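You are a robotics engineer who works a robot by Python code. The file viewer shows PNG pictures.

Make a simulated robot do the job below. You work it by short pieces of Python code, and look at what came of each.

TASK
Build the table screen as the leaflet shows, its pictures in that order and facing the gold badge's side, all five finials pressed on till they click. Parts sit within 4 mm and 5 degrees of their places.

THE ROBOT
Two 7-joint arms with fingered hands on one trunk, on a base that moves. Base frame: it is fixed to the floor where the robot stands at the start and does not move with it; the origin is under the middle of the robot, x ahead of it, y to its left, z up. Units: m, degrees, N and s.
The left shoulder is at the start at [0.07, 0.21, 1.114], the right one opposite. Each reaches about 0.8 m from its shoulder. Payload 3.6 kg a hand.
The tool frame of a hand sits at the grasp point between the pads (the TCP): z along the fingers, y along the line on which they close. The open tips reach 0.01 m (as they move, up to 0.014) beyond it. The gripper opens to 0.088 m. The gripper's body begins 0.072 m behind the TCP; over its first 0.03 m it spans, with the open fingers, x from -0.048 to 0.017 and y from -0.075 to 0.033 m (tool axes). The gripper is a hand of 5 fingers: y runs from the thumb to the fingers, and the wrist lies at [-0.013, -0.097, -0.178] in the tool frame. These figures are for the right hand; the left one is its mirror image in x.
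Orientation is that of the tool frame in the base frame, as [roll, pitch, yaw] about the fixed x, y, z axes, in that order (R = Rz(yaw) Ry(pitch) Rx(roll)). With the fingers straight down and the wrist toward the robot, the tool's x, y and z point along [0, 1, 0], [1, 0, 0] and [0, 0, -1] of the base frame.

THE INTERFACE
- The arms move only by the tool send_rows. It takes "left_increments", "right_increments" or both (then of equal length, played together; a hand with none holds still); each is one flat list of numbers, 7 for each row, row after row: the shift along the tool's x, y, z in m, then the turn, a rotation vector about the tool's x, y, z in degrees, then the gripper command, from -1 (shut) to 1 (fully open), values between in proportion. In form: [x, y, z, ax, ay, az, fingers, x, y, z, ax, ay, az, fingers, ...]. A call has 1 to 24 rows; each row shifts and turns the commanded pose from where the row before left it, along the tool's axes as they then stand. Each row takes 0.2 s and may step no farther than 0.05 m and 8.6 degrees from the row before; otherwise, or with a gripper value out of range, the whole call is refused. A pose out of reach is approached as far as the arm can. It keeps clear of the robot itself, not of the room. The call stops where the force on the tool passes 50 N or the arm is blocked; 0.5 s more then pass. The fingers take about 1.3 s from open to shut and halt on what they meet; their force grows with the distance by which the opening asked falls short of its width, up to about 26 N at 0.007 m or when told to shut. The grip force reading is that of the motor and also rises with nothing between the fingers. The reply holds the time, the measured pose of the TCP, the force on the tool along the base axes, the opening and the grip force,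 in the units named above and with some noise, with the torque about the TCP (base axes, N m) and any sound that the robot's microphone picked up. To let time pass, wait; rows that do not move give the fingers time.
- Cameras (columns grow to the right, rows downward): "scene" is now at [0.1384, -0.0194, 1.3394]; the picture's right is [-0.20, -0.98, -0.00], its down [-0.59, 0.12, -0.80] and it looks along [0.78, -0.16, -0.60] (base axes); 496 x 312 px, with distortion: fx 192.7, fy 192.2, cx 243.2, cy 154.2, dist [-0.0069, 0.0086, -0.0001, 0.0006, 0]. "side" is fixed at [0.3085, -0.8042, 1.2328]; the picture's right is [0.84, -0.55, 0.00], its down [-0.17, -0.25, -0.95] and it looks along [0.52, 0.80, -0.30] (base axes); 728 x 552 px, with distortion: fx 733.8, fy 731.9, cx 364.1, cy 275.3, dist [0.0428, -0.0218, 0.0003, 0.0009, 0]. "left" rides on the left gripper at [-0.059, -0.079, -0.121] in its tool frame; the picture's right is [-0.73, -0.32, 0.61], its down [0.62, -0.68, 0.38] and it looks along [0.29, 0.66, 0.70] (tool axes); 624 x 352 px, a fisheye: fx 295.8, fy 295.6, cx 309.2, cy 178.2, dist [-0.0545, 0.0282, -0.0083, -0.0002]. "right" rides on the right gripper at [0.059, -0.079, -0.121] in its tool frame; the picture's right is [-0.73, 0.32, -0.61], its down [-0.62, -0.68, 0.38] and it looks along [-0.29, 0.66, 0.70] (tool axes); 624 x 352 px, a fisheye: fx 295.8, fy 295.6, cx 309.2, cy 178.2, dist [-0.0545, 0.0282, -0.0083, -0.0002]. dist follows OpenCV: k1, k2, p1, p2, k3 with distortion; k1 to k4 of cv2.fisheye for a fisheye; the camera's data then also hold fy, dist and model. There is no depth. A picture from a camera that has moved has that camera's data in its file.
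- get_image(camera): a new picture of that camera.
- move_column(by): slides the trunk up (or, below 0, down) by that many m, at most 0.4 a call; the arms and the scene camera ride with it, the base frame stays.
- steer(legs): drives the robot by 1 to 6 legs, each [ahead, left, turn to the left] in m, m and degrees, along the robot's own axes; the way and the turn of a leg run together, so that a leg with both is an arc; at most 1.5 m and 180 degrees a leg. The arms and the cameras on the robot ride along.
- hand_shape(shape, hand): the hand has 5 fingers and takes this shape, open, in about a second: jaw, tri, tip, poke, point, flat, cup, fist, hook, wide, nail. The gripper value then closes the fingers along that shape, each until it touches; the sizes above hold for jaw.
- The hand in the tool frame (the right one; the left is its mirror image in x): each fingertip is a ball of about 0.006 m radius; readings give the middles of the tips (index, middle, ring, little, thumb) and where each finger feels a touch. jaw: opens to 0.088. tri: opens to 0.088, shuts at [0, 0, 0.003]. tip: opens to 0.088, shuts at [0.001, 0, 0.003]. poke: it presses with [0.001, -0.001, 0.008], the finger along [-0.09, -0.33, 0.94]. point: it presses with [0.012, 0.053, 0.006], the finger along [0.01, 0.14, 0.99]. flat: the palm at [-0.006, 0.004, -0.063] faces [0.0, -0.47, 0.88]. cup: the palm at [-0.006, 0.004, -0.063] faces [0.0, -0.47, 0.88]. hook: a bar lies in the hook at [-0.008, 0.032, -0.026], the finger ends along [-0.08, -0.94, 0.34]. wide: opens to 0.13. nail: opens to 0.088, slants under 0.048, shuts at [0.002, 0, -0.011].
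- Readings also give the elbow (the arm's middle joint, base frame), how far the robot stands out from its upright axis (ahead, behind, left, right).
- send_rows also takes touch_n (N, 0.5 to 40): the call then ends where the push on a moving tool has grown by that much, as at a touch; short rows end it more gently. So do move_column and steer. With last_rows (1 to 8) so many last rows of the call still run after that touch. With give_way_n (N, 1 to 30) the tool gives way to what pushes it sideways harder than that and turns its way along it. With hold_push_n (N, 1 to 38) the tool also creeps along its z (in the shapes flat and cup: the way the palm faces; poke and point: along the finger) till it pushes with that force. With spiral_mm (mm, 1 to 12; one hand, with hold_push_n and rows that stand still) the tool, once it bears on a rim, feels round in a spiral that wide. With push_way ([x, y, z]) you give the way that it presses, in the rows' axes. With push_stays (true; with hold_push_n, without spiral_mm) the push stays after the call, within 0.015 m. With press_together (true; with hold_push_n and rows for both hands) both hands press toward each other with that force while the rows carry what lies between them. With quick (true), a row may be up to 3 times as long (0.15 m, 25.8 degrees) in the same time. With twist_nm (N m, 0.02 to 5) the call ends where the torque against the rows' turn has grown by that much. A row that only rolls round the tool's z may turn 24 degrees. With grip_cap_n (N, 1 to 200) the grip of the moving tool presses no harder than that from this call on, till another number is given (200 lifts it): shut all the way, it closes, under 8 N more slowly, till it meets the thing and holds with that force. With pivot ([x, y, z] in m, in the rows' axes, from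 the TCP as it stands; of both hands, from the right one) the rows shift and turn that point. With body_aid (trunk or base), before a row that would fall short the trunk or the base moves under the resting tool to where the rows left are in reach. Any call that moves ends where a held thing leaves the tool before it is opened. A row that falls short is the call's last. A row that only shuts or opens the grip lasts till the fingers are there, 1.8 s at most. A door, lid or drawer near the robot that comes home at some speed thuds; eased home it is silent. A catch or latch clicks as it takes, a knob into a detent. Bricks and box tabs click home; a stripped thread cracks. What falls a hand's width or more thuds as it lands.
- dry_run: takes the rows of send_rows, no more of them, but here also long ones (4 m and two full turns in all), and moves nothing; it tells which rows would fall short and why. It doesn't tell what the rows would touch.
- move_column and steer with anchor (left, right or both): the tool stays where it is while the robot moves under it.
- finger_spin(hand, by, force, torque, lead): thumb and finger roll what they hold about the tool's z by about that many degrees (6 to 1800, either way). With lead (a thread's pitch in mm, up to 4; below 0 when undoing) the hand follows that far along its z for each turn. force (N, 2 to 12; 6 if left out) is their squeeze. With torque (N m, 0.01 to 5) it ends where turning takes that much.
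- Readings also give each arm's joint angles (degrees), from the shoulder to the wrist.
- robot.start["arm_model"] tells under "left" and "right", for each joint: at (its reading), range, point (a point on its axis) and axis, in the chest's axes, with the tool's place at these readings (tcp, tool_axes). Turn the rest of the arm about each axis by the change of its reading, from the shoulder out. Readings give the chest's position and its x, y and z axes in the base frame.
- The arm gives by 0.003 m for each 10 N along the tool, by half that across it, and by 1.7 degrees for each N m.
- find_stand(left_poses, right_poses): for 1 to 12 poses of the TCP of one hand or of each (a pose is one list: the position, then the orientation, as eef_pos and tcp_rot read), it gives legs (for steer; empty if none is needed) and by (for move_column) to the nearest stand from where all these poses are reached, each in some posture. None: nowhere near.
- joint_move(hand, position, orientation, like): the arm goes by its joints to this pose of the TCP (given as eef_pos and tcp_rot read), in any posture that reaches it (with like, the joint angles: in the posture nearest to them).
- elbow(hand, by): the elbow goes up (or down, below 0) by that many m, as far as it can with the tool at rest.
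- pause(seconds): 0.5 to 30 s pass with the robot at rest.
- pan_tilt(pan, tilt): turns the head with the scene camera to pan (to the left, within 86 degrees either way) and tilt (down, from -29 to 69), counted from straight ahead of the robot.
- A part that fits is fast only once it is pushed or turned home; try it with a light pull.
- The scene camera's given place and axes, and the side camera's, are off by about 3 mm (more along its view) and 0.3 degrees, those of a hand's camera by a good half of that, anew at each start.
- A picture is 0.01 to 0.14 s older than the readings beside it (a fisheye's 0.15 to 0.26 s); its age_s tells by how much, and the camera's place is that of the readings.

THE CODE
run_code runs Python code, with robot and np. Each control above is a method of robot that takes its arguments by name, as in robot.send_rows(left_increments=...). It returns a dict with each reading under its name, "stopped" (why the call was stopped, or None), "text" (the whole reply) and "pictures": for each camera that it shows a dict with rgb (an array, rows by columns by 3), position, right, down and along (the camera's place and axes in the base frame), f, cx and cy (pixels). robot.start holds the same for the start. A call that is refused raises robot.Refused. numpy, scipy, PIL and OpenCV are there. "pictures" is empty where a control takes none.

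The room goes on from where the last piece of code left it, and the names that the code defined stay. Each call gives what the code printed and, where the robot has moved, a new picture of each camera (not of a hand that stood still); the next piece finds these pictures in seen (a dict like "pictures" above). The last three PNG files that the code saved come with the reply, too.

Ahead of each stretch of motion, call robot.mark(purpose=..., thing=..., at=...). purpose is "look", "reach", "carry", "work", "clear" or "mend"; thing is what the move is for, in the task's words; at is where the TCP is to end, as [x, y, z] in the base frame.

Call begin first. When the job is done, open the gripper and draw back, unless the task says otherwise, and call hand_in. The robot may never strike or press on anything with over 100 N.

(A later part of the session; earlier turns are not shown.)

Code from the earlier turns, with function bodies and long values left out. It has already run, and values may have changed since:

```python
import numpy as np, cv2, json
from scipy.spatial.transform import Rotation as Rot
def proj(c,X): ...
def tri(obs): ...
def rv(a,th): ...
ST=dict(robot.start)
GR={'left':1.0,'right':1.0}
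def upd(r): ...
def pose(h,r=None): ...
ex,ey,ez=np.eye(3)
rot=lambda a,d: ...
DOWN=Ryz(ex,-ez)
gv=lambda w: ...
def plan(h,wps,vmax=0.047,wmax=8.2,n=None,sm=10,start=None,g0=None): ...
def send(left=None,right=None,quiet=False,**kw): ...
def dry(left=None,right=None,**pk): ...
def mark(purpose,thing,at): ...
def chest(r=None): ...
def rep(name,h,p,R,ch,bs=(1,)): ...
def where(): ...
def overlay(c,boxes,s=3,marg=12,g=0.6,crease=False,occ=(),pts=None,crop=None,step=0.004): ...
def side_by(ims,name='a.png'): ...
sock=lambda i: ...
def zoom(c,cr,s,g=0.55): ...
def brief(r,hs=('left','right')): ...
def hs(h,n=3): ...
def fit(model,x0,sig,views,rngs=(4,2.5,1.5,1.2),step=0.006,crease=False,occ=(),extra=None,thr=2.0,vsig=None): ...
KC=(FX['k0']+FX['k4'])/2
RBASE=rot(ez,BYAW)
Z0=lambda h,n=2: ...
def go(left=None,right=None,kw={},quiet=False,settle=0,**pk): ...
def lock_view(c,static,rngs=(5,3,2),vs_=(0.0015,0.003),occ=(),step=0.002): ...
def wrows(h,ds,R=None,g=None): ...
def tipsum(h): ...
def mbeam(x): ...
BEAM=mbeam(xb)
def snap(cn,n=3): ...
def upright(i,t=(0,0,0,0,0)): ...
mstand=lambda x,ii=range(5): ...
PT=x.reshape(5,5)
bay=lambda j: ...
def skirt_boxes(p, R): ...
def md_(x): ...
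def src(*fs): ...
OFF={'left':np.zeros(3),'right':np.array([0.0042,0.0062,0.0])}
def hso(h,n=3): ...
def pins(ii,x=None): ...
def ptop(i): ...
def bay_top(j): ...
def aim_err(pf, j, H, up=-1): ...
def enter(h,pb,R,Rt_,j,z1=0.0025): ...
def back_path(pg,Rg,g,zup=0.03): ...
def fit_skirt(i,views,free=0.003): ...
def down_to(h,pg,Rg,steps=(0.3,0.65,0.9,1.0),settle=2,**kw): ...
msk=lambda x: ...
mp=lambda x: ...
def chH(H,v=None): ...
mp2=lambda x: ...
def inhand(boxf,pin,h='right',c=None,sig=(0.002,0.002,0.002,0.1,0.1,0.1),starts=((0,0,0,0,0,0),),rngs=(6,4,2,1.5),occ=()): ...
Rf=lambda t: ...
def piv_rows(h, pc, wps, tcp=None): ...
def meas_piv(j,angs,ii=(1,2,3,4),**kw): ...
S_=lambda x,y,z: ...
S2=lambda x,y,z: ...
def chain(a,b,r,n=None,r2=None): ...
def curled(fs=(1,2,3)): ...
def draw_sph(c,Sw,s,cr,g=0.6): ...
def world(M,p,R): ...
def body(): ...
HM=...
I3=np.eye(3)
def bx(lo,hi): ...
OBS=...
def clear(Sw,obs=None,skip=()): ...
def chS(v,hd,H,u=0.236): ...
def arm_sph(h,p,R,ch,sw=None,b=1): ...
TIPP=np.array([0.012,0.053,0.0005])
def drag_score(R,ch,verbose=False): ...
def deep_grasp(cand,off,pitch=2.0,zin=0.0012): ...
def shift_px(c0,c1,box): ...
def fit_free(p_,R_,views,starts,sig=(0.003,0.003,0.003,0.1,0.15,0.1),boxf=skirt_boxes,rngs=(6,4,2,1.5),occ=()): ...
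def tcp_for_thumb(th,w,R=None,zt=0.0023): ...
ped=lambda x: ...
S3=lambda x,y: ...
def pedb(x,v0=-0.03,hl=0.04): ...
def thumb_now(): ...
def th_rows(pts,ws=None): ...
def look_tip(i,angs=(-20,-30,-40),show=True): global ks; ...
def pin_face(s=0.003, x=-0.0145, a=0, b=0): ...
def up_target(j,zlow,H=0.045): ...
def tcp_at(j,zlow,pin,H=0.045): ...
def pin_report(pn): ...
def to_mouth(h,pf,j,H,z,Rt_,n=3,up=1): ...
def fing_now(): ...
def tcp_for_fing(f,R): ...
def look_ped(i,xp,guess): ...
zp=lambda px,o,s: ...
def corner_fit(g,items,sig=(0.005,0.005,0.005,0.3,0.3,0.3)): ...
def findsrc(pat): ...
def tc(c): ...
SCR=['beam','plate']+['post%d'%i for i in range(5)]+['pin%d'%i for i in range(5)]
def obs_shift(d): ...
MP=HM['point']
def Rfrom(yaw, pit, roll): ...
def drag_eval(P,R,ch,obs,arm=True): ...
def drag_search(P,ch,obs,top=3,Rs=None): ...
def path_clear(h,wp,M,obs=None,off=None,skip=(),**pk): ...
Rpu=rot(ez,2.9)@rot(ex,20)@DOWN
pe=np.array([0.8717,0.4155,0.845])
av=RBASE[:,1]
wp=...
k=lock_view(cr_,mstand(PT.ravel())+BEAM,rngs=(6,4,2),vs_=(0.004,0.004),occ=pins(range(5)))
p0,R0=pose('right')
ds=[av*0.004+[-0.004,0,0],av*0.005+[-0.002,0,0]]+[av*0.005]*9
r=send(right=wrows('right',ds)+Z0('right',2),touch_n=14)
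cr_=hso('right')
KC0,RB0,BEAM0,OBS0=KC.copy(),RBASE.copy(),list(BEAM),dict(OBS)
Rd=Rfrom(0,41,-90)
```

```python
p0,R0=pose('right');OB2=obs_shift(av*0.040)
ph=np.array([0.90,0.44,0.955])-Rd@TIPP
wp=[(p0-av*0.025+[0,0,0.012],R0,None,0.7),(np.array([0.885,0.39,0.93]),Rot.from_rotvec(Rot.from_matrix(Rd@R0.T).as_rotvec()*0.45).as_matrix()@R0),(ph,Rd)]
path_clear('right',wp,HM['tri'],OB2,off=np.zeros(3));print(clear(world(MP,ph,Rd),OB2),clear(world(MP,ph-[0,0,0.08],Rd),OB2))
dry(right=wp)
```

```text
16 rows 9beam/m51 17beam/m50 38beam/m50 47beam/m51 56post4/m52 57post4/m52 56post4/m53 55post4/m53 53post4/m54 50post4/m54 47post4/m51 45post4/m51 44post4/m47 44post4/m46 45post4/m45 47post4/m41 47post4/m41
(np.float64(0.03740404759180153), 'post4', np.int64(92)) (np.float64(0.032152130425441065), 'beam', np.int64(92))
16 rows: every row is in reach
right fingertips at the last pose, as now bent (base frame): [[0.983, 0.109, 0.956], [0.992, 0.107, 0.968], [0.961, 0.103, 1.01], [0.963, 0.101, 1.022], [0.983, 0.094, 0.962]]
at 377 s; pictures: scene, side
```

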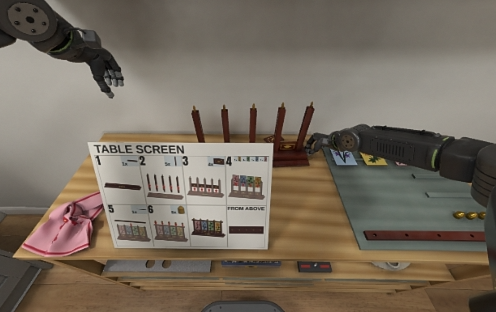

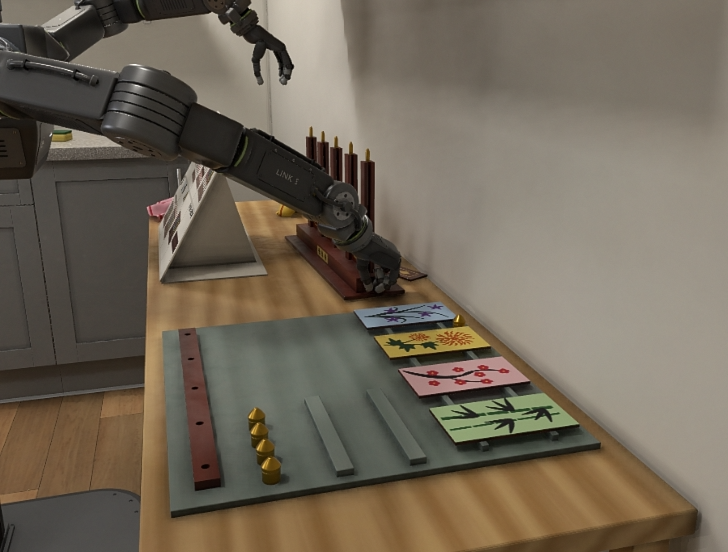

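```python
mark('mend','skirt',ph-[0,0,0.08])
r=go(right=wp)
r=upd(robot.hand_shape(shape='point',hand='right'));GR['right']=1.0;brief(r,['right']);print(ST['right_fingertips'])
r=upd(robot.move_column(by=-0.08,anchor='left'));brief(r);where()
cr_=hs('right',3);cs_=snap('side',3);cl_=hso('left');csn=snap('scene',3)
side_by([zoom(cs_,(270,110,470,330),4,0.7),zoom(cr_,(100,0,500,352),2.5,0.7)],'a.png')
```

```text
t=381.1 stop=None
 r p=[0.9072 0.3917 0.9638] y=[-0.001  1.     0.002] z=[ 0.756  0.002 -0.655] F=[-0.   0.7 -0.3] w=0.0022 gf=0  el=[0.49 0.24 1.12] q=70 56 -74 72 122 -39 -114
t=382.7 stop=None
 r p=[0.9073 0.3916 0.9639] y=[0.001 1.    0.002] z=[ 0.756  0.001 -0.655] F=[-0.5  0.  -0.6] w=0.0001 gf=0  el=[0.49 0.24 1.12] q=70 56 -75 72 122 -39 -114
[[0.0102, 0.0494, 0.0018], [-0.0078, -0.0071, -0.0429], [-0.021, -0.0086, -0.0475], [-0.0321, -0.0094, -0.0518], [0.0157, 0.027, -0.0224]]
t=384.8 stop=None
 l p=[0.7968 1.0001 1.1502] y=[0.998 0.056 0.003] z=[ 0.004 -0.002 -1.   ] F=[-1.   1.2  0.7] w=0.0381 gf=0  el=[0.44 1.13 1.24] q=138 54 -114 89 95 -75 36
 r p=[0.9075 0.3912 0.8852] y=[0.001 1.    0.002] z=[ 0.756  0.001 -0.655] F=[-0.4  0.7 -0.6] w=0.0001 gf=0  el=[0.49 0.24 1.04] q=71 56 -76 72 123 -38 -114
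robot [0.2312 0.6867] hd 0.1 chest [0.2366 0.6926 1.0983] [0.679, 0.267, 0.515, 0.516]
at 385 s; pictures: scene, right, side, a.png
```

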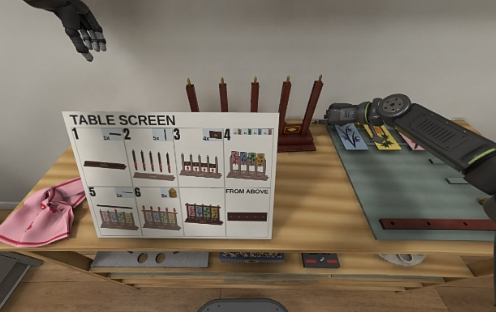

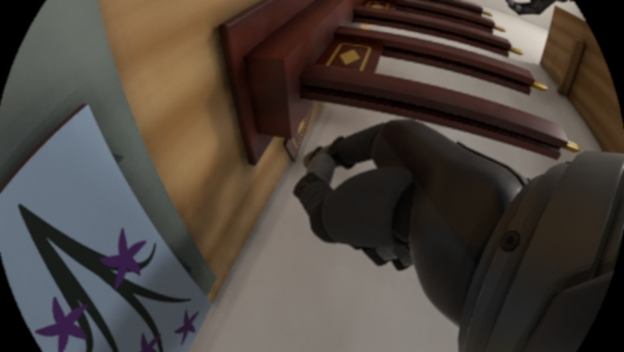

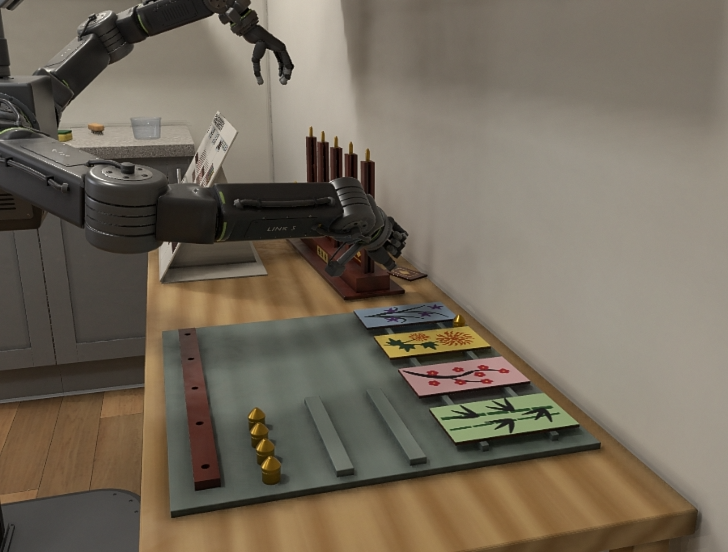

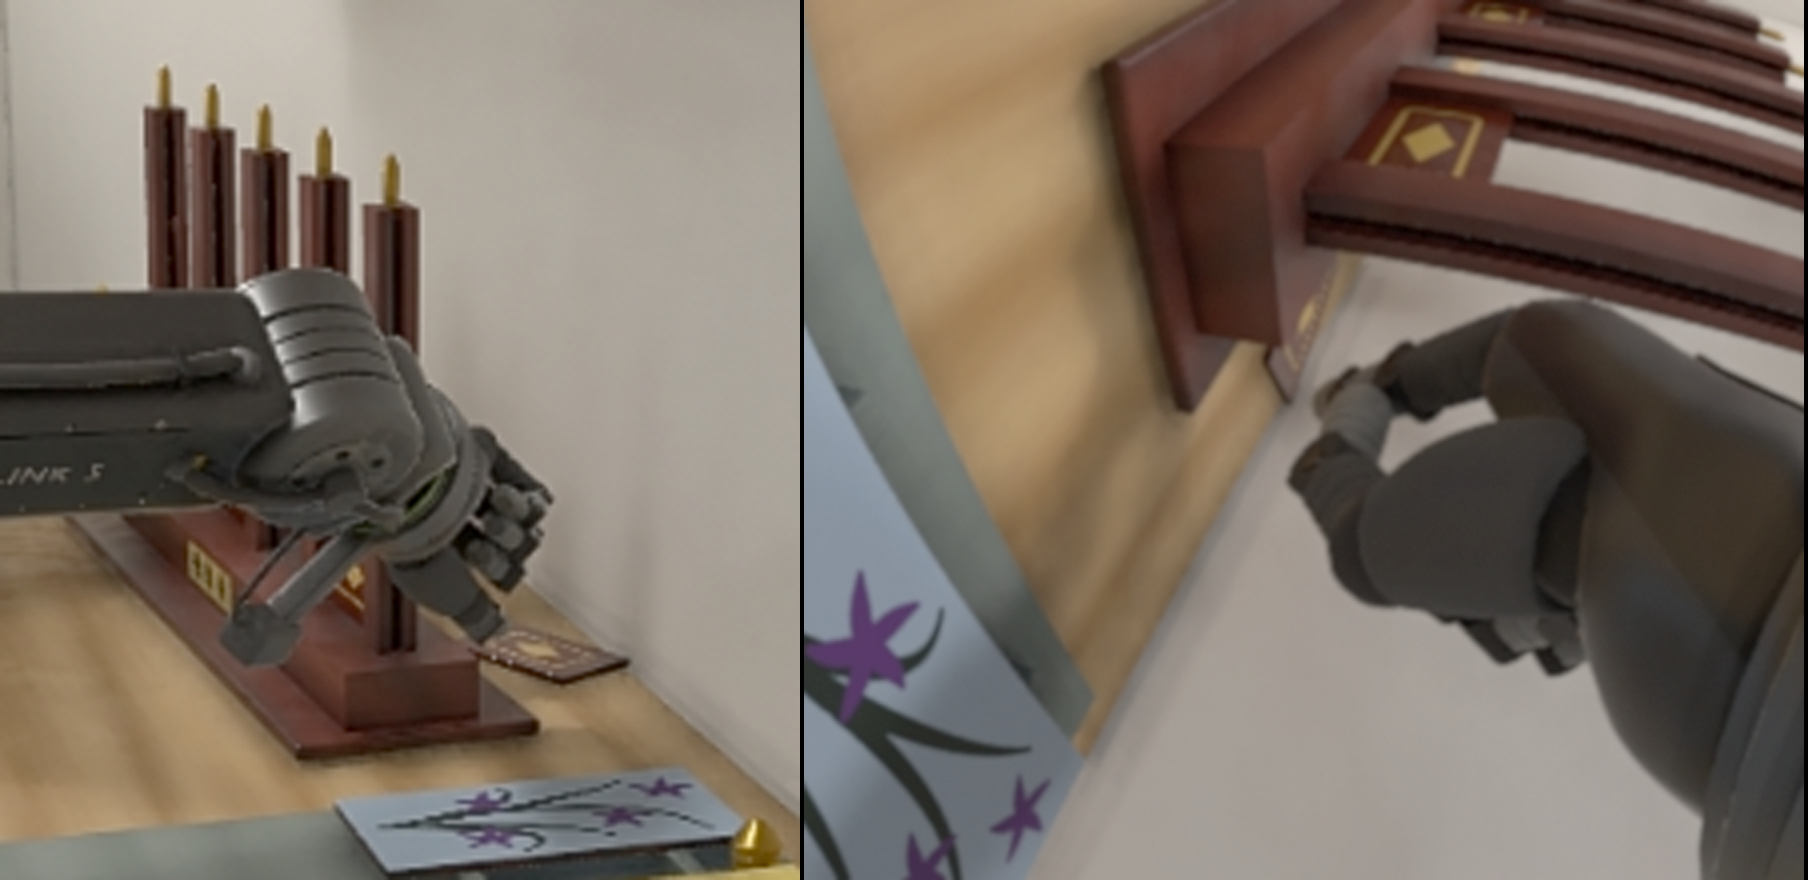

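```python
def set_screen(kc,rb):
    global KC,RBASE,BEAM
    KC,RBASE=np.array(kc),np.array(rb);D=RBASE@RB0.T;mv=lambda p:KC+D@(np.array(p)-KC0)
    BEAM=[(mv(b[0]),D@b[1],*b[2:]) for b in BEAM0]
    for k in SCR:OBS[k]=(mv(OBS0[k][0]),D@np.array(OBS0[k][1]),OBS0[k][2])
def seated(jj): return [b for j in jj for b in skirt_boxes(*up_target(j,0))]
def fit_screen(views,vsig,sig=(0.003,0.003,0.01),psig=(0.01,0.01,0.02,0.0003,0.0003),rngs=(6,4,2,1.5),occ=(),extra=lambda:[]):
    global PT
    kc,rb=KC.copy(),RBASE.copy()
    def mod(x):
        set_screen(kc+[x[0],x[1],0],rv(ez,x[2])@rb);return mstand(x[3:])+BEAM+extra()
    x=fit(mod,np.r_[0,0,0,PT.ravel()],np.r_[sig,np.tile(psig,5)],views,rngs=rngs,step=0.004,vsig=vsig,occ=occ);b=mod(x);PT=x[3:].reshape(5,5)
    print(fit.info,'KC',KC,'yaw %.2f'%np.degrees(np.arctan2(RBASE[1,0],RBASE[0,0])),'sd',fit.sd[:3].round(4),'views',(fit.dv[:,:3]*1000).round(1).tolist());print('tops',np.array([(RBASE.T@(ptop(i)-sock(i)))[:2]*1000 for i in range(5)]).round(1).tolist());return b
set_screen(KC0+av*0.039,RB0)
p_,R_=pose('right');armocc=[(np.array([0.72,0.29,1.02]),I3,np.array([0.09,0.05,0.055]),lambda *a:False),(p_+R_@[-0.01,-0.04,-0.09],R_,np.array([0.04,0.07,0.08]),lambda *a:False)]
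b=fit_screen([cs_,cr_,cl_,csn],[(0.00005,0.00003),(0.004,0.004),(0.003,0.003),(0.004,0.004)],rngs=(8,5,3,2,1.5))
side_by([overlay(k,b,s=s_,marg=10) for k,s_ in zip(fit.views[:3],(4,2,3))],'a.png')
```

```text
[(1096, 0.28), (890, 0.14), (736, 0.14), (1062, 0.31)] KC [0.8594 0.6608 0.8556] yaw 3.20 sd [0.0001 0.0005 0.0008] views [[-0.0, 0.0, 0.0], [1.0, 1.3, 2.4], [-2.3, 0.5, -1.6], [0.5, 1.6, 1.4]]
tops [[-0.2, 0.5], [-0.3, 0.0], [-0.2, 0.1], [-0.1, -0.1], [0.0, -0.3]]
at 385 s; pictures: a.png
```

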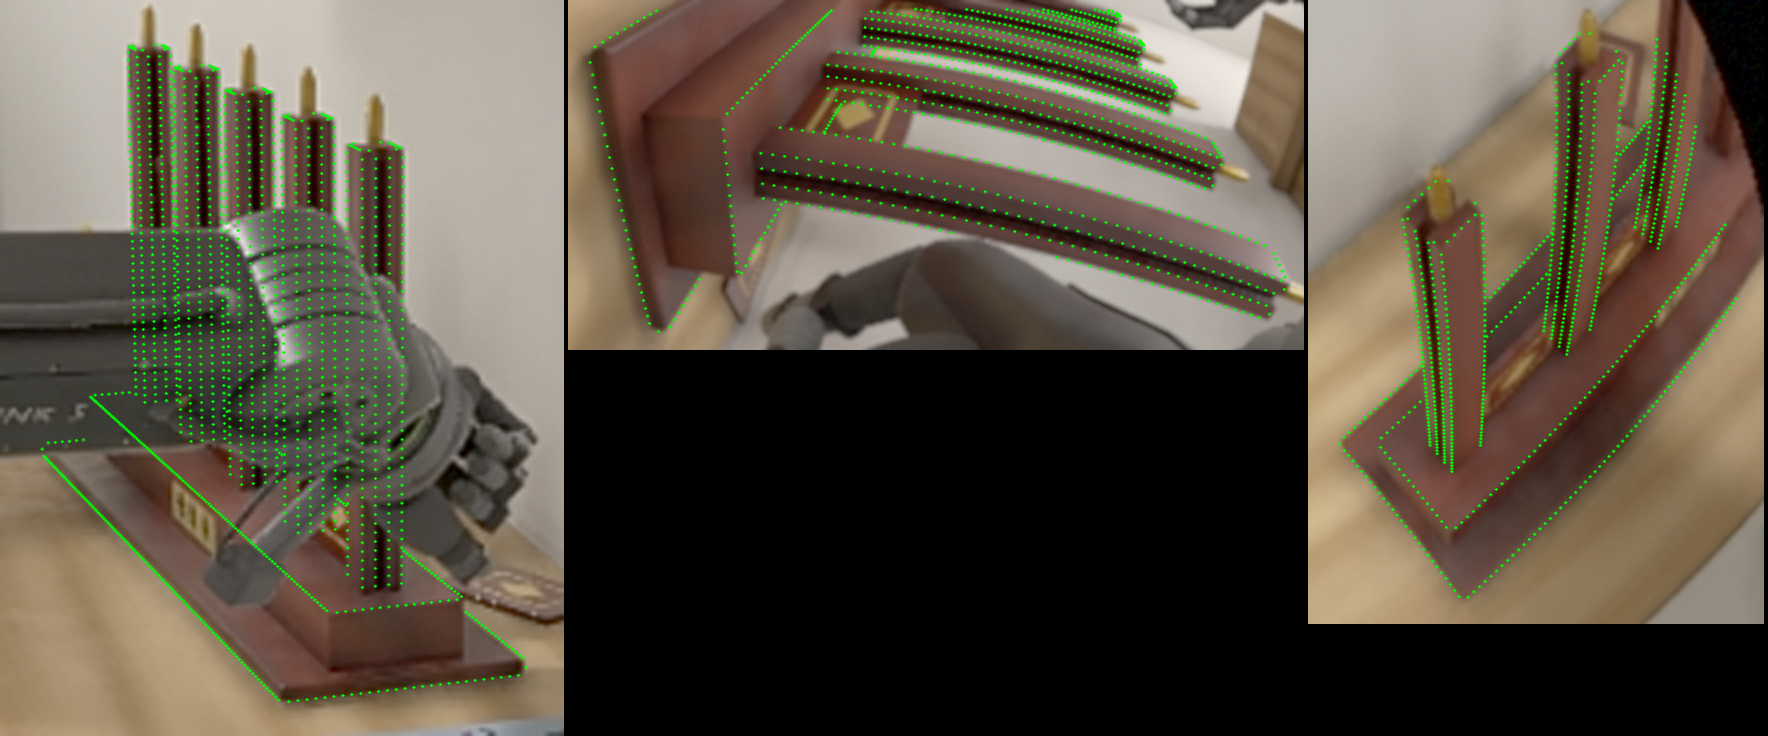

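```python
OFF['right']=np.array([0.001,0.0013,0.0024]);OFF['left']=OFF['left']+[-0.0023,0.0005,-0.0016]
kr=fit.views[1]
MP=HM['point'];th=[(0.002,-0.03,-0.088),(0.011,-0.014,-0.052),(0.016,0.011,-0.028),(0.0157,0.027,-0.0224)]
keep=[i for i in range(len(MP)) if not (25<=i<=28 or i>=93)]
MP=np.r_[MP[keep],chain(np.array(th[0]),np.array(th[1]),0.015,r2=0.011),chain(np.array(th[1]),np.array(th[2]),0.009),chain(np.array(th[2]),np.array(th[3]),0.007)];HM['point']=MP
TIPP=np.array(ST['right_fingertips'][0])
def circ(c,Sw,cr,s,g=0.6):
    im=zoom(c,cr,s,g).copy()
    for t in Sw:
        q=proj(c,t[:3]);cv2.circle(im,(int((q[0]-cr[0]+.5)*s),int((q[1]-cr[1]+.5)*s)),int(t[3]*c['f']/np.linalg.norm(t[:3]-c['position'])*s),(0,255,0),1)
    return im
p_,R_=pose('right');Sw=world(np.r_[MP[len(keep):],MP[25:26],[[*TIPP,0.006]],MP[keep.index(80):keep.index(92)+1]],p_+OFF['right'],R_)
side_by([circ(cs_,Sw,(310,190,430,300),7),circ(kr,Sw,(260,100,460,280),4)],'a.png')
for P in ((0.93,0.45,0.865),(0.962,0.48,0.85),(0.965,0.545,0.845),(0.965,0.545,0.83),(0.958,0.47,0.83),(0.955,0.42,0.83),(0.92,0.408,0.83),(0.78,0.405,0.83)):
    Sw=world(MP,np.array(P)-Rd@TIPP,Rd);print(P,[(k,round(clear(Sw,{k:OBS[k]})[0]*1000),int(clear(Sw,{k:OBS[k]})[2])) for k in ('post4','beam','plate','mat','pics','fin5','wall','table')])
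```

```text
(0.93, 0.45, 0.865) [('post4', 36, 82), ('beam', 22, 88), ('plate', 41, 88), ('mat', 55, 100), ('pics', 53, 25), ('fin5', 121, 3), ('wall', 65, 75), ('table', 47, 88)]
(0.962, 0.48, 0.85) [('post4', 30, 24), ('beam', 30, 100), ('plate', 29, 105), ('mat', 48, 25), ('pics', 37, 25), ('fin5', 117, 3), ('wall', 33, 75), ('table', 32, 88)]
(0.965, 0.545, 0.845) [('post4', 8, 3), ('beam', 23, 93), ('plate', 27, 100), ('mat', 56, 25), ('pics', 65, 25), ('fin5', 157, 0), ('wall', 30, 75), ('table', 27, 88)]
(0.965, 0.545, 0.83) [('post4', 8, 3), ('beam', 13, 92), ('plate', 14, 100), ('mat', 44, 25), ('pics', 57, 25), ('fin5', 149, 0), ('wall', 30, 75), ('table', 12, 88)]
(0.958, 0.47, 0.83) [('post4', 33, 76), ('beam', 15, 79), ('plate', 10, 105), ('mat', 28, 25), ('pics', 17, 25), ('fin5', 99, 3), ('wall', 37, 75), ('table', 12, 88)]
(0.955, 0.42, 0.83) [('post4', 74, 79), ('beam', 48, 83), ('plate', 32, 88), ('mat', 9, 100), ('pics', 15, 93), ('fin5', 69, 3), ('wall', 40, 75), ('table', 12, 88)]
(0.92, 0.408, 0.83) [('post4', 71, 87), ('beam', 47, 88), ('plate', 38, 88), ('mat', 7, 100), ('pics', 8, 97), ('fin5', 85, 92), ('wall', 75, 75), ('table', 12, 88)]
(0.78, 0.405, 0.83) [('post4', 113, 88), ('beam', 84, 88), ('plate', 59, 88), ('mat', 7, 100), ('pics', 37, 49), ('fin5', 175, 75), ('wall', 215, 75), ('table', 12, 88)]
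at 385 s; pictures: a.png
```

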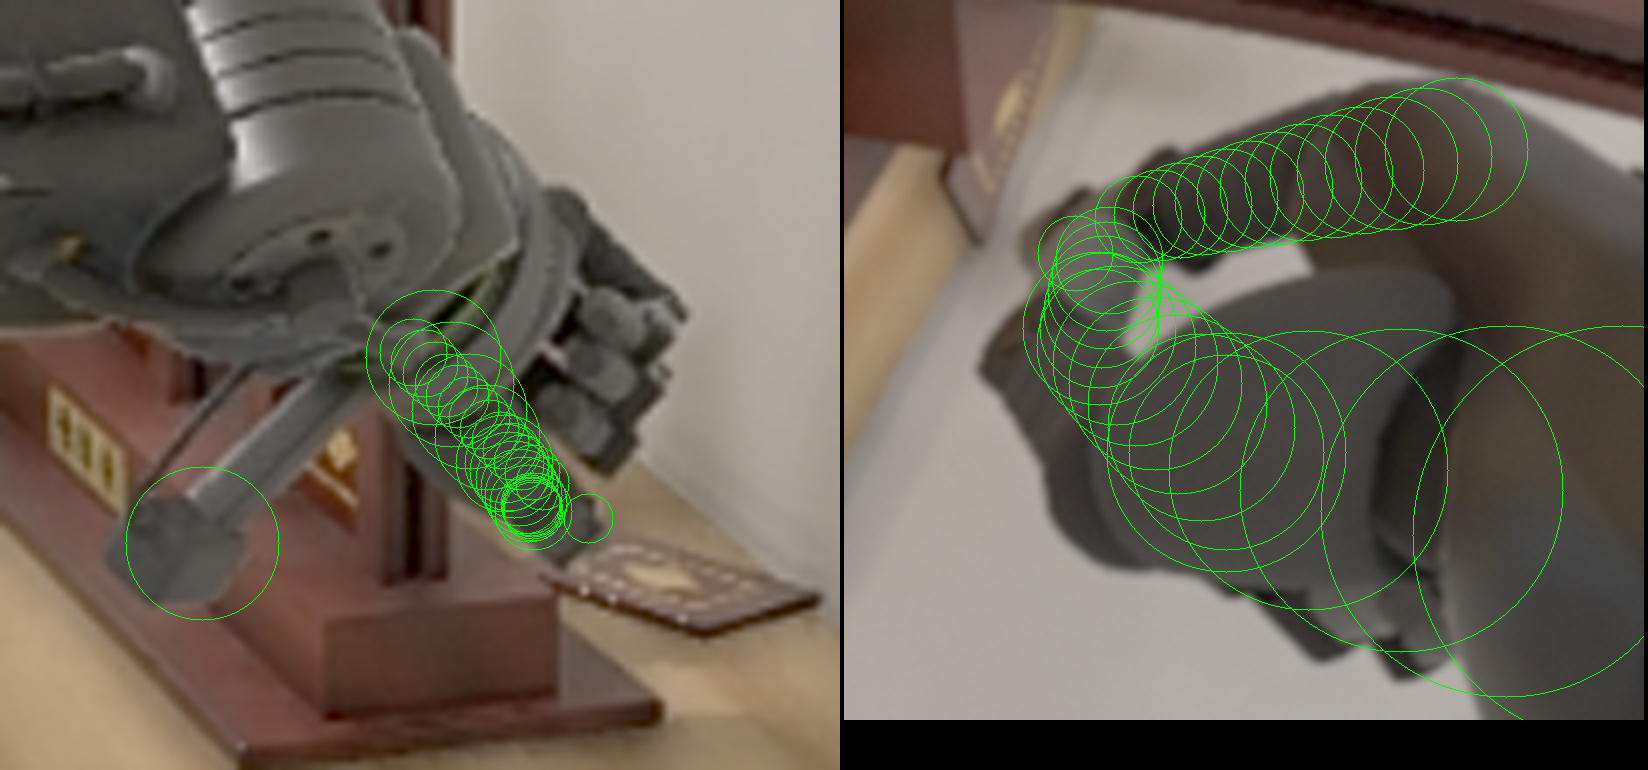

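```python
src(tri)
zq=lambda px,o,s,x0=0:np.array([o[0]+(px[0]-x0+.5)/s-.5,o[1]+(px[1]+.5)/s-.5])
ptrue=p_+OFF['right']
for nm,a,b_ in (('IP',(563,535),(1018,372)),('MCP',(470,465),(1110,505)),('tip',(585,520),(1060,245))):
    X=tri([cs_,kr],[zq(a,(310,190),7),zq(b_,(260,100),4,844)]);X=X[0] if isinstance(X,tuple) else X
    print(nm,(R_.T@(X-ptrue)).round(4),'height over index tip',round((X-ptrue-R_@TIPP)[2]*1000,1))
side_by([zoom(snap('side',8),(350,225,420,285),14,0.6),zoom(hs('right',6),(270,120,420,260),6,0.5)],'a.png')
```

```text
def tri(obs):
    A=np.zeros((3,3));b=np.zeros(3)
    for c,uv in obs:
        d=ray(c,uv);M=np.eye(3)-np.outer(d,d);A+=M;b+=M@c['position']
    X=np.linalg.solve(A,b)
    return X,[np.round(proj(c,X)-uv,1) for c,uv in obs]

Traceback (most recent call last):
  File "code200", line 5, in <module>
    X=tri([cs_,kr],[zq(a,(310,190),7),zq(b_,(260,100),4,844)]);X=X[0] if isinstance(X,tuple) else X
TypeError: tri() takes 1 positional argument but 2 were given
at 385 s; pictures: none, as the robot has not moved
```

```python
for nm,a,b_ in (('IP',(563,535),(1018,372)),('MCP',(470,465),(1110,505)),('tip',(585,520),(1060,245))):
    X,e=tri([(cs_,zq(a,(310,190),7)),(kr,zq(b_,(260,100),4,844))])
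    print(nm,(R_.T@(X-ptrue)).round(4),'height over index tip',round((X-ptrue-R_@TIPP)[2]*1000,1),e)
side_by([zoom(snap('side',8),(350,225,420,285),14,0.6),zoom(hs('right',6),(270,120,420,260),6,0.5)],'a.png')
```

```text
IP [ 0.0173  0.0071 -0.0189] height over index tip 8.0 [array([-0.,  1.]), array([3.5, 0.3])]
MCP [ 0.0195 -0.0289 -0.0602] height over index tip 33.4 [array([0.4, 3.6]), array([18.5, -0.4])]
tip [0.0119 0.0502 0.0023] height over index tip -1.7 [array([0. , 0.6]), array([1.5, 0. ])]
at 385 s; pictures: a.png
```

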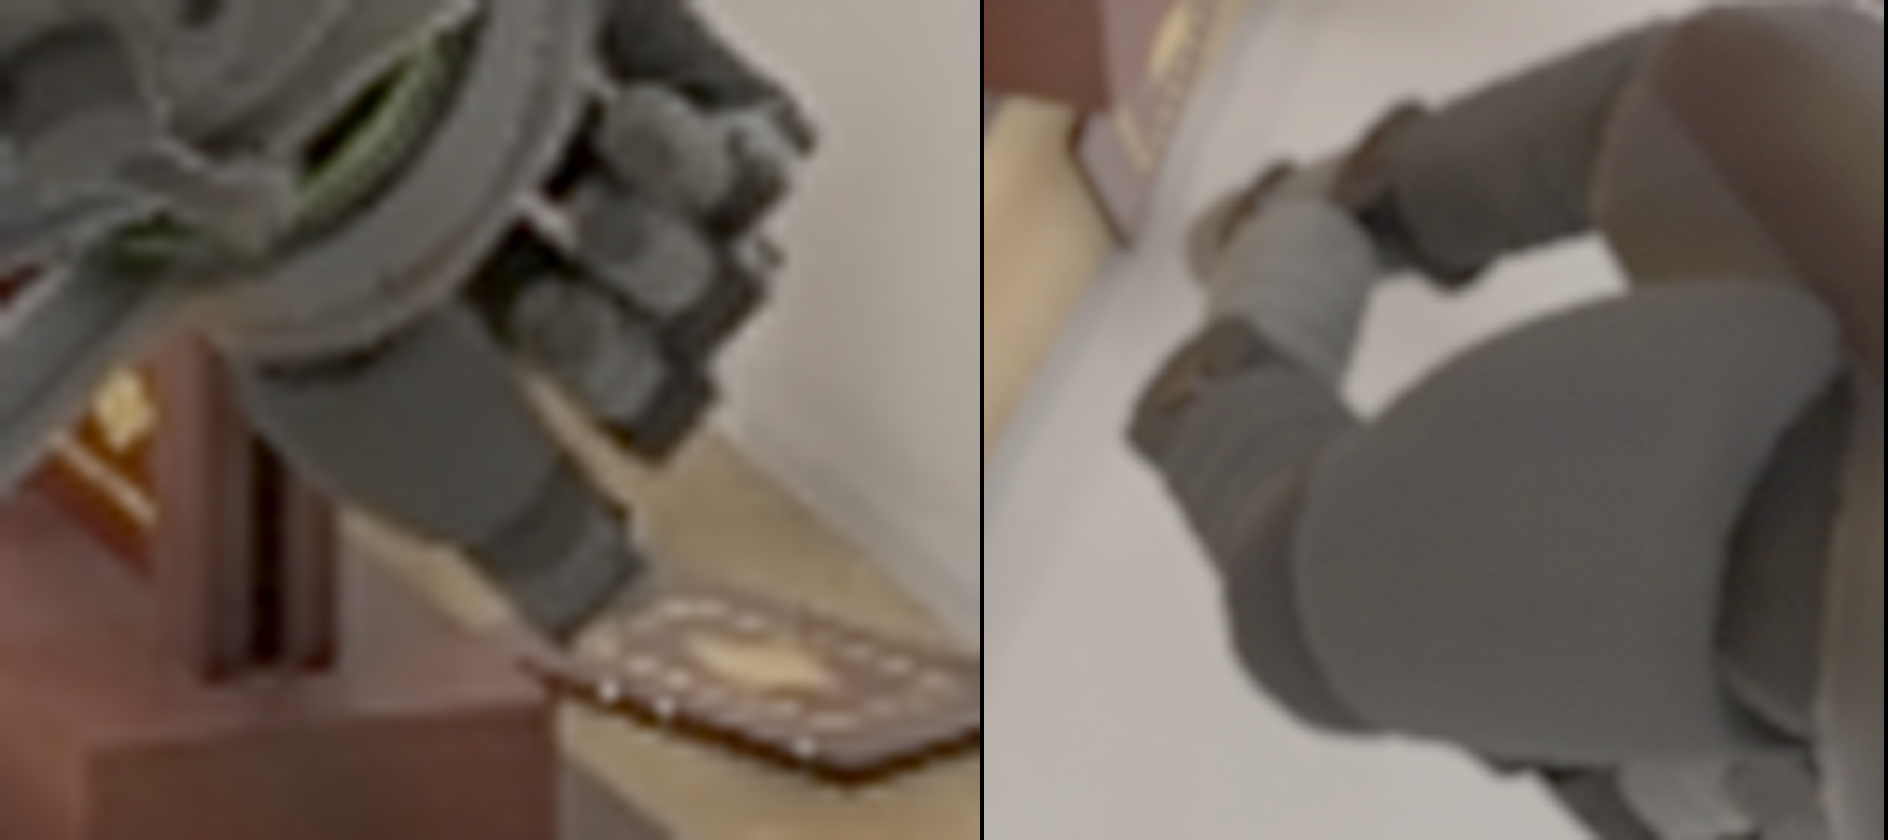

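```python
th=[(0.002,-0.03,-0.088),(0.011,-0.02,-0.042),(0.0165,0.006,-0.021),(0.0157,0.027,-0.0224)]
MP=np.r_[MP[:len(keep)],chain(np.array(th[0]),np.array(th[1]),0.015,r2=0.012),chain(np.array(th[1]),np.array(th[2]),0.010,r2=0.0085),chain(np.array(th[2]),np.array(th[3]),0.007)];HM['point']=MP
ftcp=lambda P,R=None:np.array(P,float)-(Rd if R is None else R)@TIPP-OFF['right']
tipnow=lambda:pose('right')[0]+OFF['right']+pose('right')[1]@np.array(ST['right_fingertips'][0])
wp=[(ftcp((0.95,0.46,0.862)),Rd),(ftcp((0.968,0.505,0.846)),Rd,None,0.6),(ftcp((0.968,0.54,0.839)),Rd,None,0.4)]
path_clear('right',wp,MP)
mark('mend','skirt',ftcp((0.968,0.54,0.83)))
r=go(right=wp,settle=2,kw=dict(touch_n=6));print(tipnow(),ST['right_fingertips'])
cr_=hs('right',3);cs_=snap('side',3)
side_by([circ(cs_,[[*tipnow(),0.006]],(340,220,450,310),8),circ(cr_,[[*tipnow(),0.006]],(220,80,420,260),4)],'a.png')
```

```text
7 rows 32beam/m41 28beam/m40 28beam/m39 26post4/m40 24post4/m41 20post4/m43 14post4/m45 13post4/m45
t=390.8 stop=None
 r p=[0.9718 0.49   0.8449] y=[-0.002  1.     0.003] z=[ 0.756  0.004 -0.655] F=[ 0.2 -0.3  0.4] w=0.0001 gf=0  el=[0.56 0.33 1.02] q=71 35 -77 53 120 -35 -115
 {'right_mean force': [0.53, -0.3, -0.1]}
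[0.967  0.5407 0.8386] [[0.0104, 0.0493, 0.0015], [-0.0086, -0.0061, -0.048], [-0.0209, -0.0081, -0.0513], [-0.0312, -0.0073, -0.0561], [0.0144, 0.0262, -0.0215]]
at 391 s; pictures: scene, right, side, a.png
```

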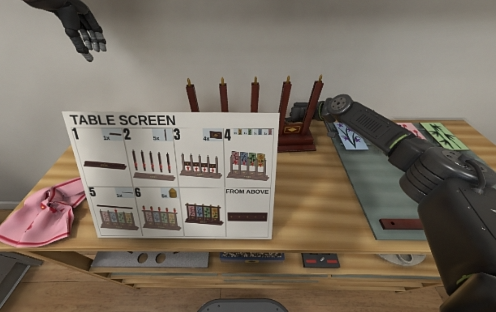

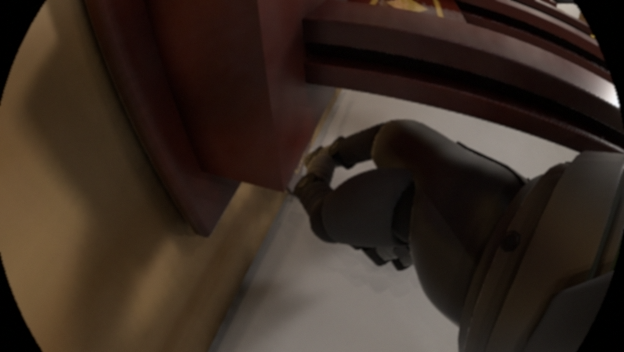

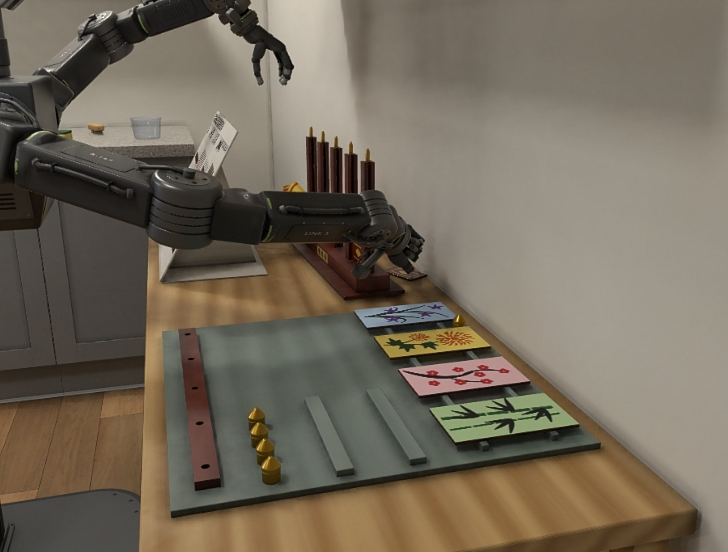

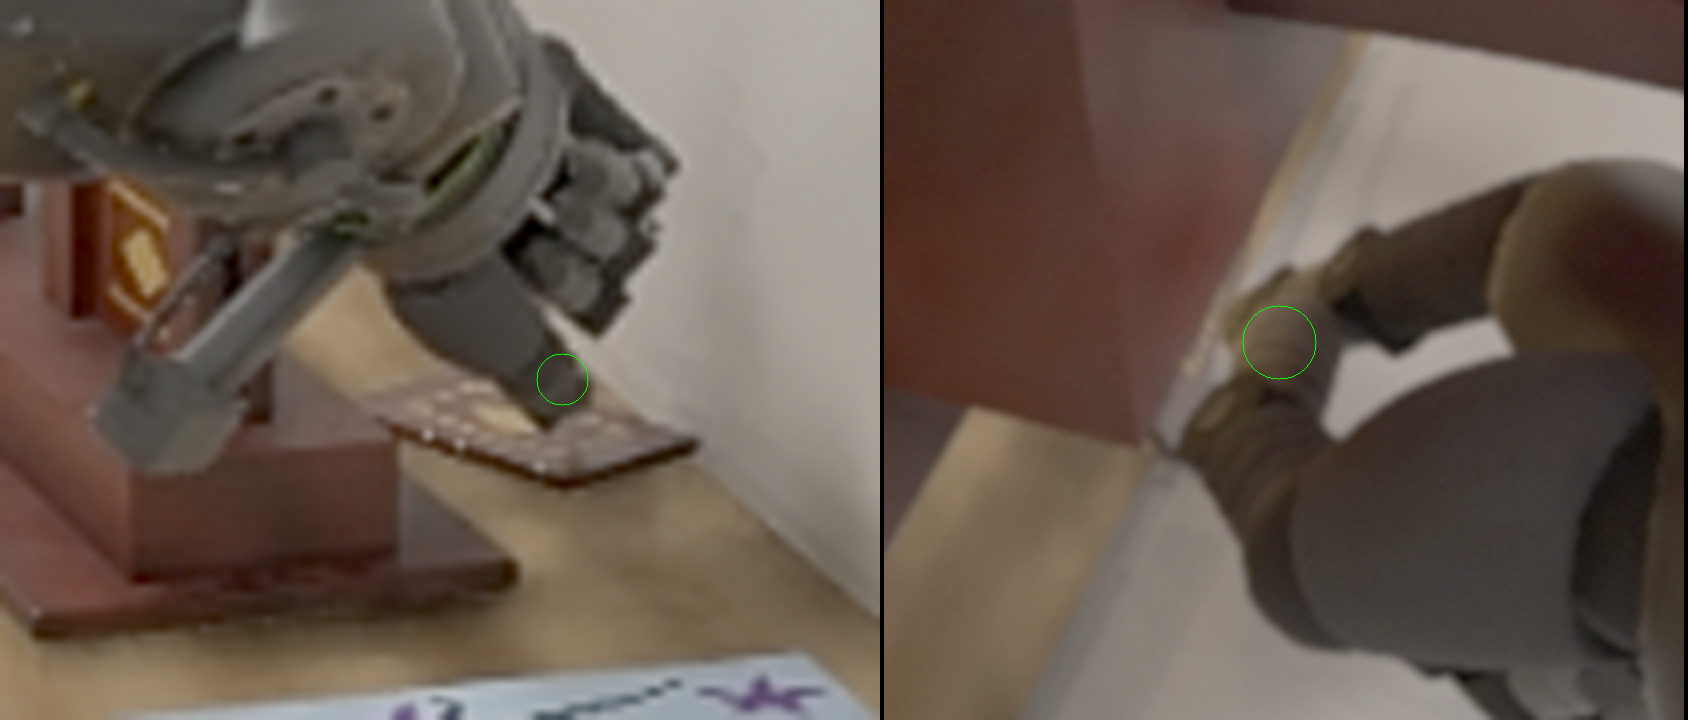

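```python
r=send(right=wrows('right',[[0,0,-0.003]]*3+[[0,0,-0.0015]]*4),touch_n=2.0);print(tipnow(),ST['right_fingertips'][0])
R_=pose('right')[1];pw=[float(v) for v in R_.T@[0,0,-1.]]
if r['stopped']:
    r=send(right=Z0('right',2)+wrows('right',[[-0.001,-0.004,0]]*5)+Z0('right',2),hold_push_n=3,push_way=pw);print(tipnow(),ST['right_fingertips'][0])
cr_=hs('right',3);cs2=snap('side',3)
side_by([circ(cs_,[[*tipnow(),0.006]],(340,220,450,310),8),circ(cs2,[[*tipnow(),0.006]],(340,220,450,310),8)],'a.png')
```

```text
t=392.3 stop=stopped in row 5 (right hand): the force on the tool changed by as much as was asked; the commanded pose now lies on the row's line, as far along as the tool got
 r p=[0.972  0.4906 0.8374] y=[-0.002  1.     0.005] z=[ 0.756  0.004 -0.655] F=[ 0.1 -0.7  0.8] w=0.0807 gf=0 x---- el=[0.56 0.33 1.02] q=70 34 -76 52 120 -35 -117
 {'stopped in row 5 (right hand)': "the force on the tool changed by as much as was asked; the commanded pose now lies on the row's line, as far along as the tool got"}
[0.9643 0.5452 0.8316] [0.012, 0.0533, -0.0009]
t=394.4 stop=None
 r p=[0.9668 0.4714 0.8378] y=[-0.002  1.     0.005] z=[ 0.756  0.004 -0.655] F=[0.8 0.8 3.6] w=0.0000 gf=0 x---- el=[0.55 0.32 1.01] q=69 36 -75 53 121 -36 -118
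 {'right_mean force': [0.49, 1.24, 4.08]}
[0.9601 0.5269 0.8329] [0.0107, 0.0542, -0.0008]
at 394 s; pictures: scene, right, side, a.png
```

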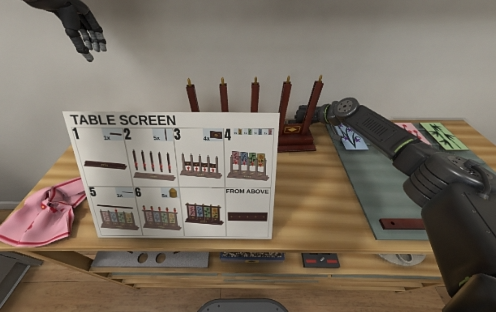

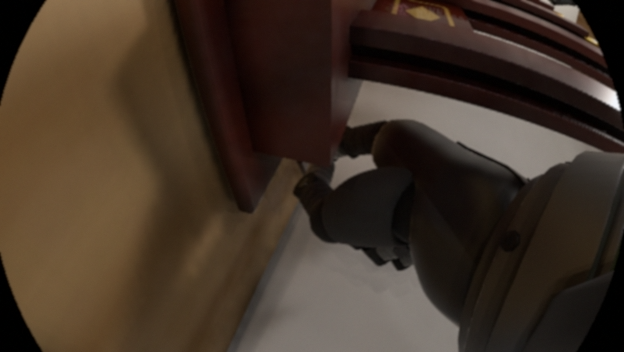

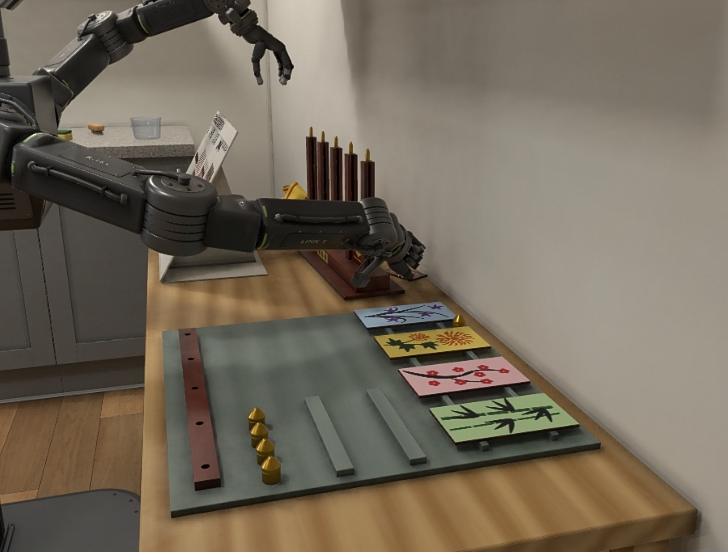

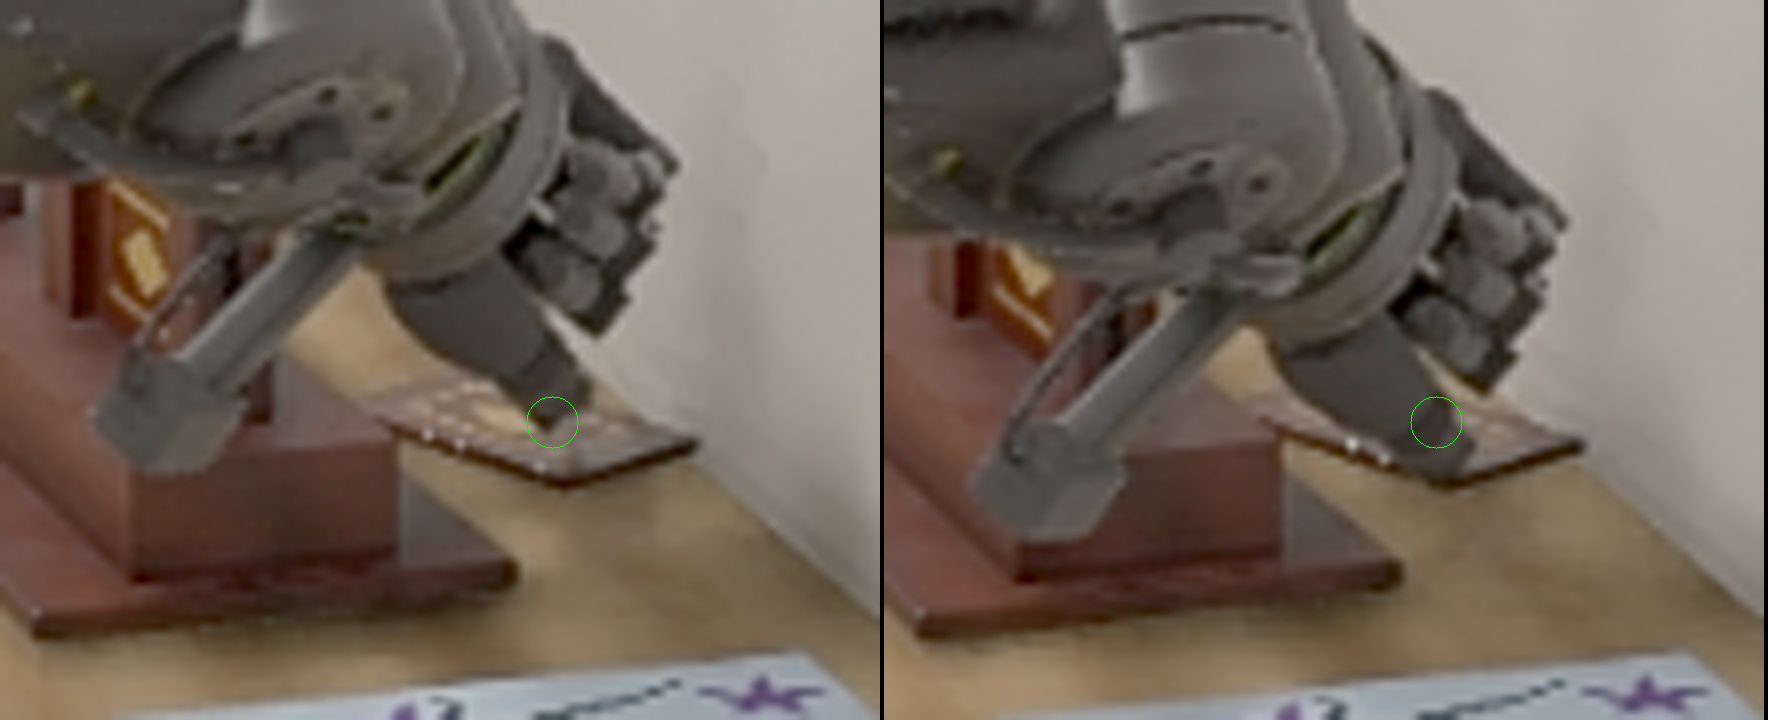

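```python
TIPP=np.array([0.011,0.052,0.0005])
def nailproj(R):
    d=R.T@[0,0,-1.];f=np.array([0.01,0.14,0.99]);b=np.array([0,0.99,-0.14])
    return 0.0045*abs(d[0])+0.005*(d@b)+0.0055*(d@f)
def pad_search(P,chs,obs,top=3,lim=0.0046):
    cands=[]
    for yaw in range(-20,101,8):
        for pit in range(25,86,6):
            for roll in range(-100,41,6):
                R=Rfrom(yaw,pit,roll)
                if nailproj(R)>lim:continue
                cl,_=drag_eval(P,R,None,obs,arm=False)
                if cl[0]>0.002:cands.append((yaw,pit,roll,R))
    print(len(cands),'free hand poses');res={}
    for nm,ch in chs.items():
        out=[]
        for yaw,pit,roll,R in cands:
            cl,b=drag_eval(P,R,ch,obs)
            if b is not None and b[1][0]>0.008:out.append((min(cl[0],0.008)*1000+0.2*min(b[2],15)-nailproj(R)*1500,yaw,pit,roll,cl,b,R))
        out.sort(key=lambda o:-o[0]);res[nm]=out;print(nm,len(out))
        for o in out[:top]:print('   ',o[1:4],'nail %.1f'%(nailproj(o[6])*1000),'hand %.0f %s %d'%(o[4][0]*1000,o[4][1],o[4][2]),'arm %.0f %s m%.0f L%.2f sw%d'%(o[5][1][0]*1000,o[5][1][1],o[5][2],o[5][3],o[5][4]),'y',o[6][:,1].round(2),'z',o[6][:,2].round(2))
    return res
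print('now',nailproj(Rd)*1000)
res=pad_search((0.968,0.536,0.830),{(v,H):chS(v,0,H,0.231) for v,H in ((0.687,1.098),(0.687,1.0),(0.57,1.098),(0.57,1.0))},OBS)
```

```text
now 6.550702230474682
97 free hand poses
(0.687, 1.098) 33
    (20, 73, -40) nail 4.1 hand 8 plate 100 arm 59 post4 m21 L0.59 sw40 y [0.47 0.85 0.22] z [ 0.27  0.1  -0.96]
    (44, 85, -4) nail 4.3 hand 8 beam 94 arm 40 post4 m21 L0.59 sw55 y [0.67 0.74 0.09] z [ 0.06  0.06 -1.  ]
    (28, 85, -22) nail 4.4 hand 9 wall 69 arm 39 post4 m21 L0.59 sw55 y [0.64 0.76 0.08] z [ 0.08  0.04 -1.  ]
(0.687, 1.0) 58
    (60, 79, 8) nail 3.7 hand 8 beam 94 arm 62 post4 m20 L0.59 sw75 y [0.61 0.77 0.19] z [ 0.1   0.17 -0.98]
    (44, 79, -10) nail 3.7 hand 8 wall 69 arm 60 post4 m21 L0.58 sw75 y [0.57 0.8  0.19] z [ 0.14  0.13 -0.98]
    (28, 73, -34) nail 3.9 hand 8 wall 69 arm 67 post4 m21 L0.59 sw70 y [0.44 0.87 0.24] z [ 0.26  0.14 -0.96]
(0.57, 1.098) 50
    (44, 79, -10) nail 3.7 hand 8 wall 69 arm 60 post4 m20 L0.59 sw25 y [0.57 0.8  0.19] z [ 0.14  0.13 -0.98]
    (28, 79, -28) nail 4.1 hand 8 wall 69 arm 55 post4 m20 L0.59 sw25 y [0.54 0.82 0.17] z [ 0.17  0.09 -0.98]
    (20, 73, -40) nail 4.1 hand 8 plate 100 arm 60 post4 m20 L0.58 sw15 y [0.47 0.85 0.22] z [ 0.27  0.1  -0.96]
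(0.57, 1.0) 77
    (60, 79, 8) nail 3.7 hand 8 beam 94 arm 50 mat m20 L0.58 sw55 y [0.61 0.77 0.19] z [ 0.1   0.17 -0.98]
    (44, 79, -10) nail 3.7 hand 8 wall 69 arm 49 mat m21 L0.58 sw55 y [0.57 0.8  0.19] z [ 0.14  0.13 -0.98]
    (28, 73, -34) nail 3.9 hand 8 wall 69 arm 38 mat m22 L0.58 sw50 y [0.44 0.87 0.24] z [ 0.26  0.14 -0.96]
at 394 s; pictures: none, as the robot has not moved
```

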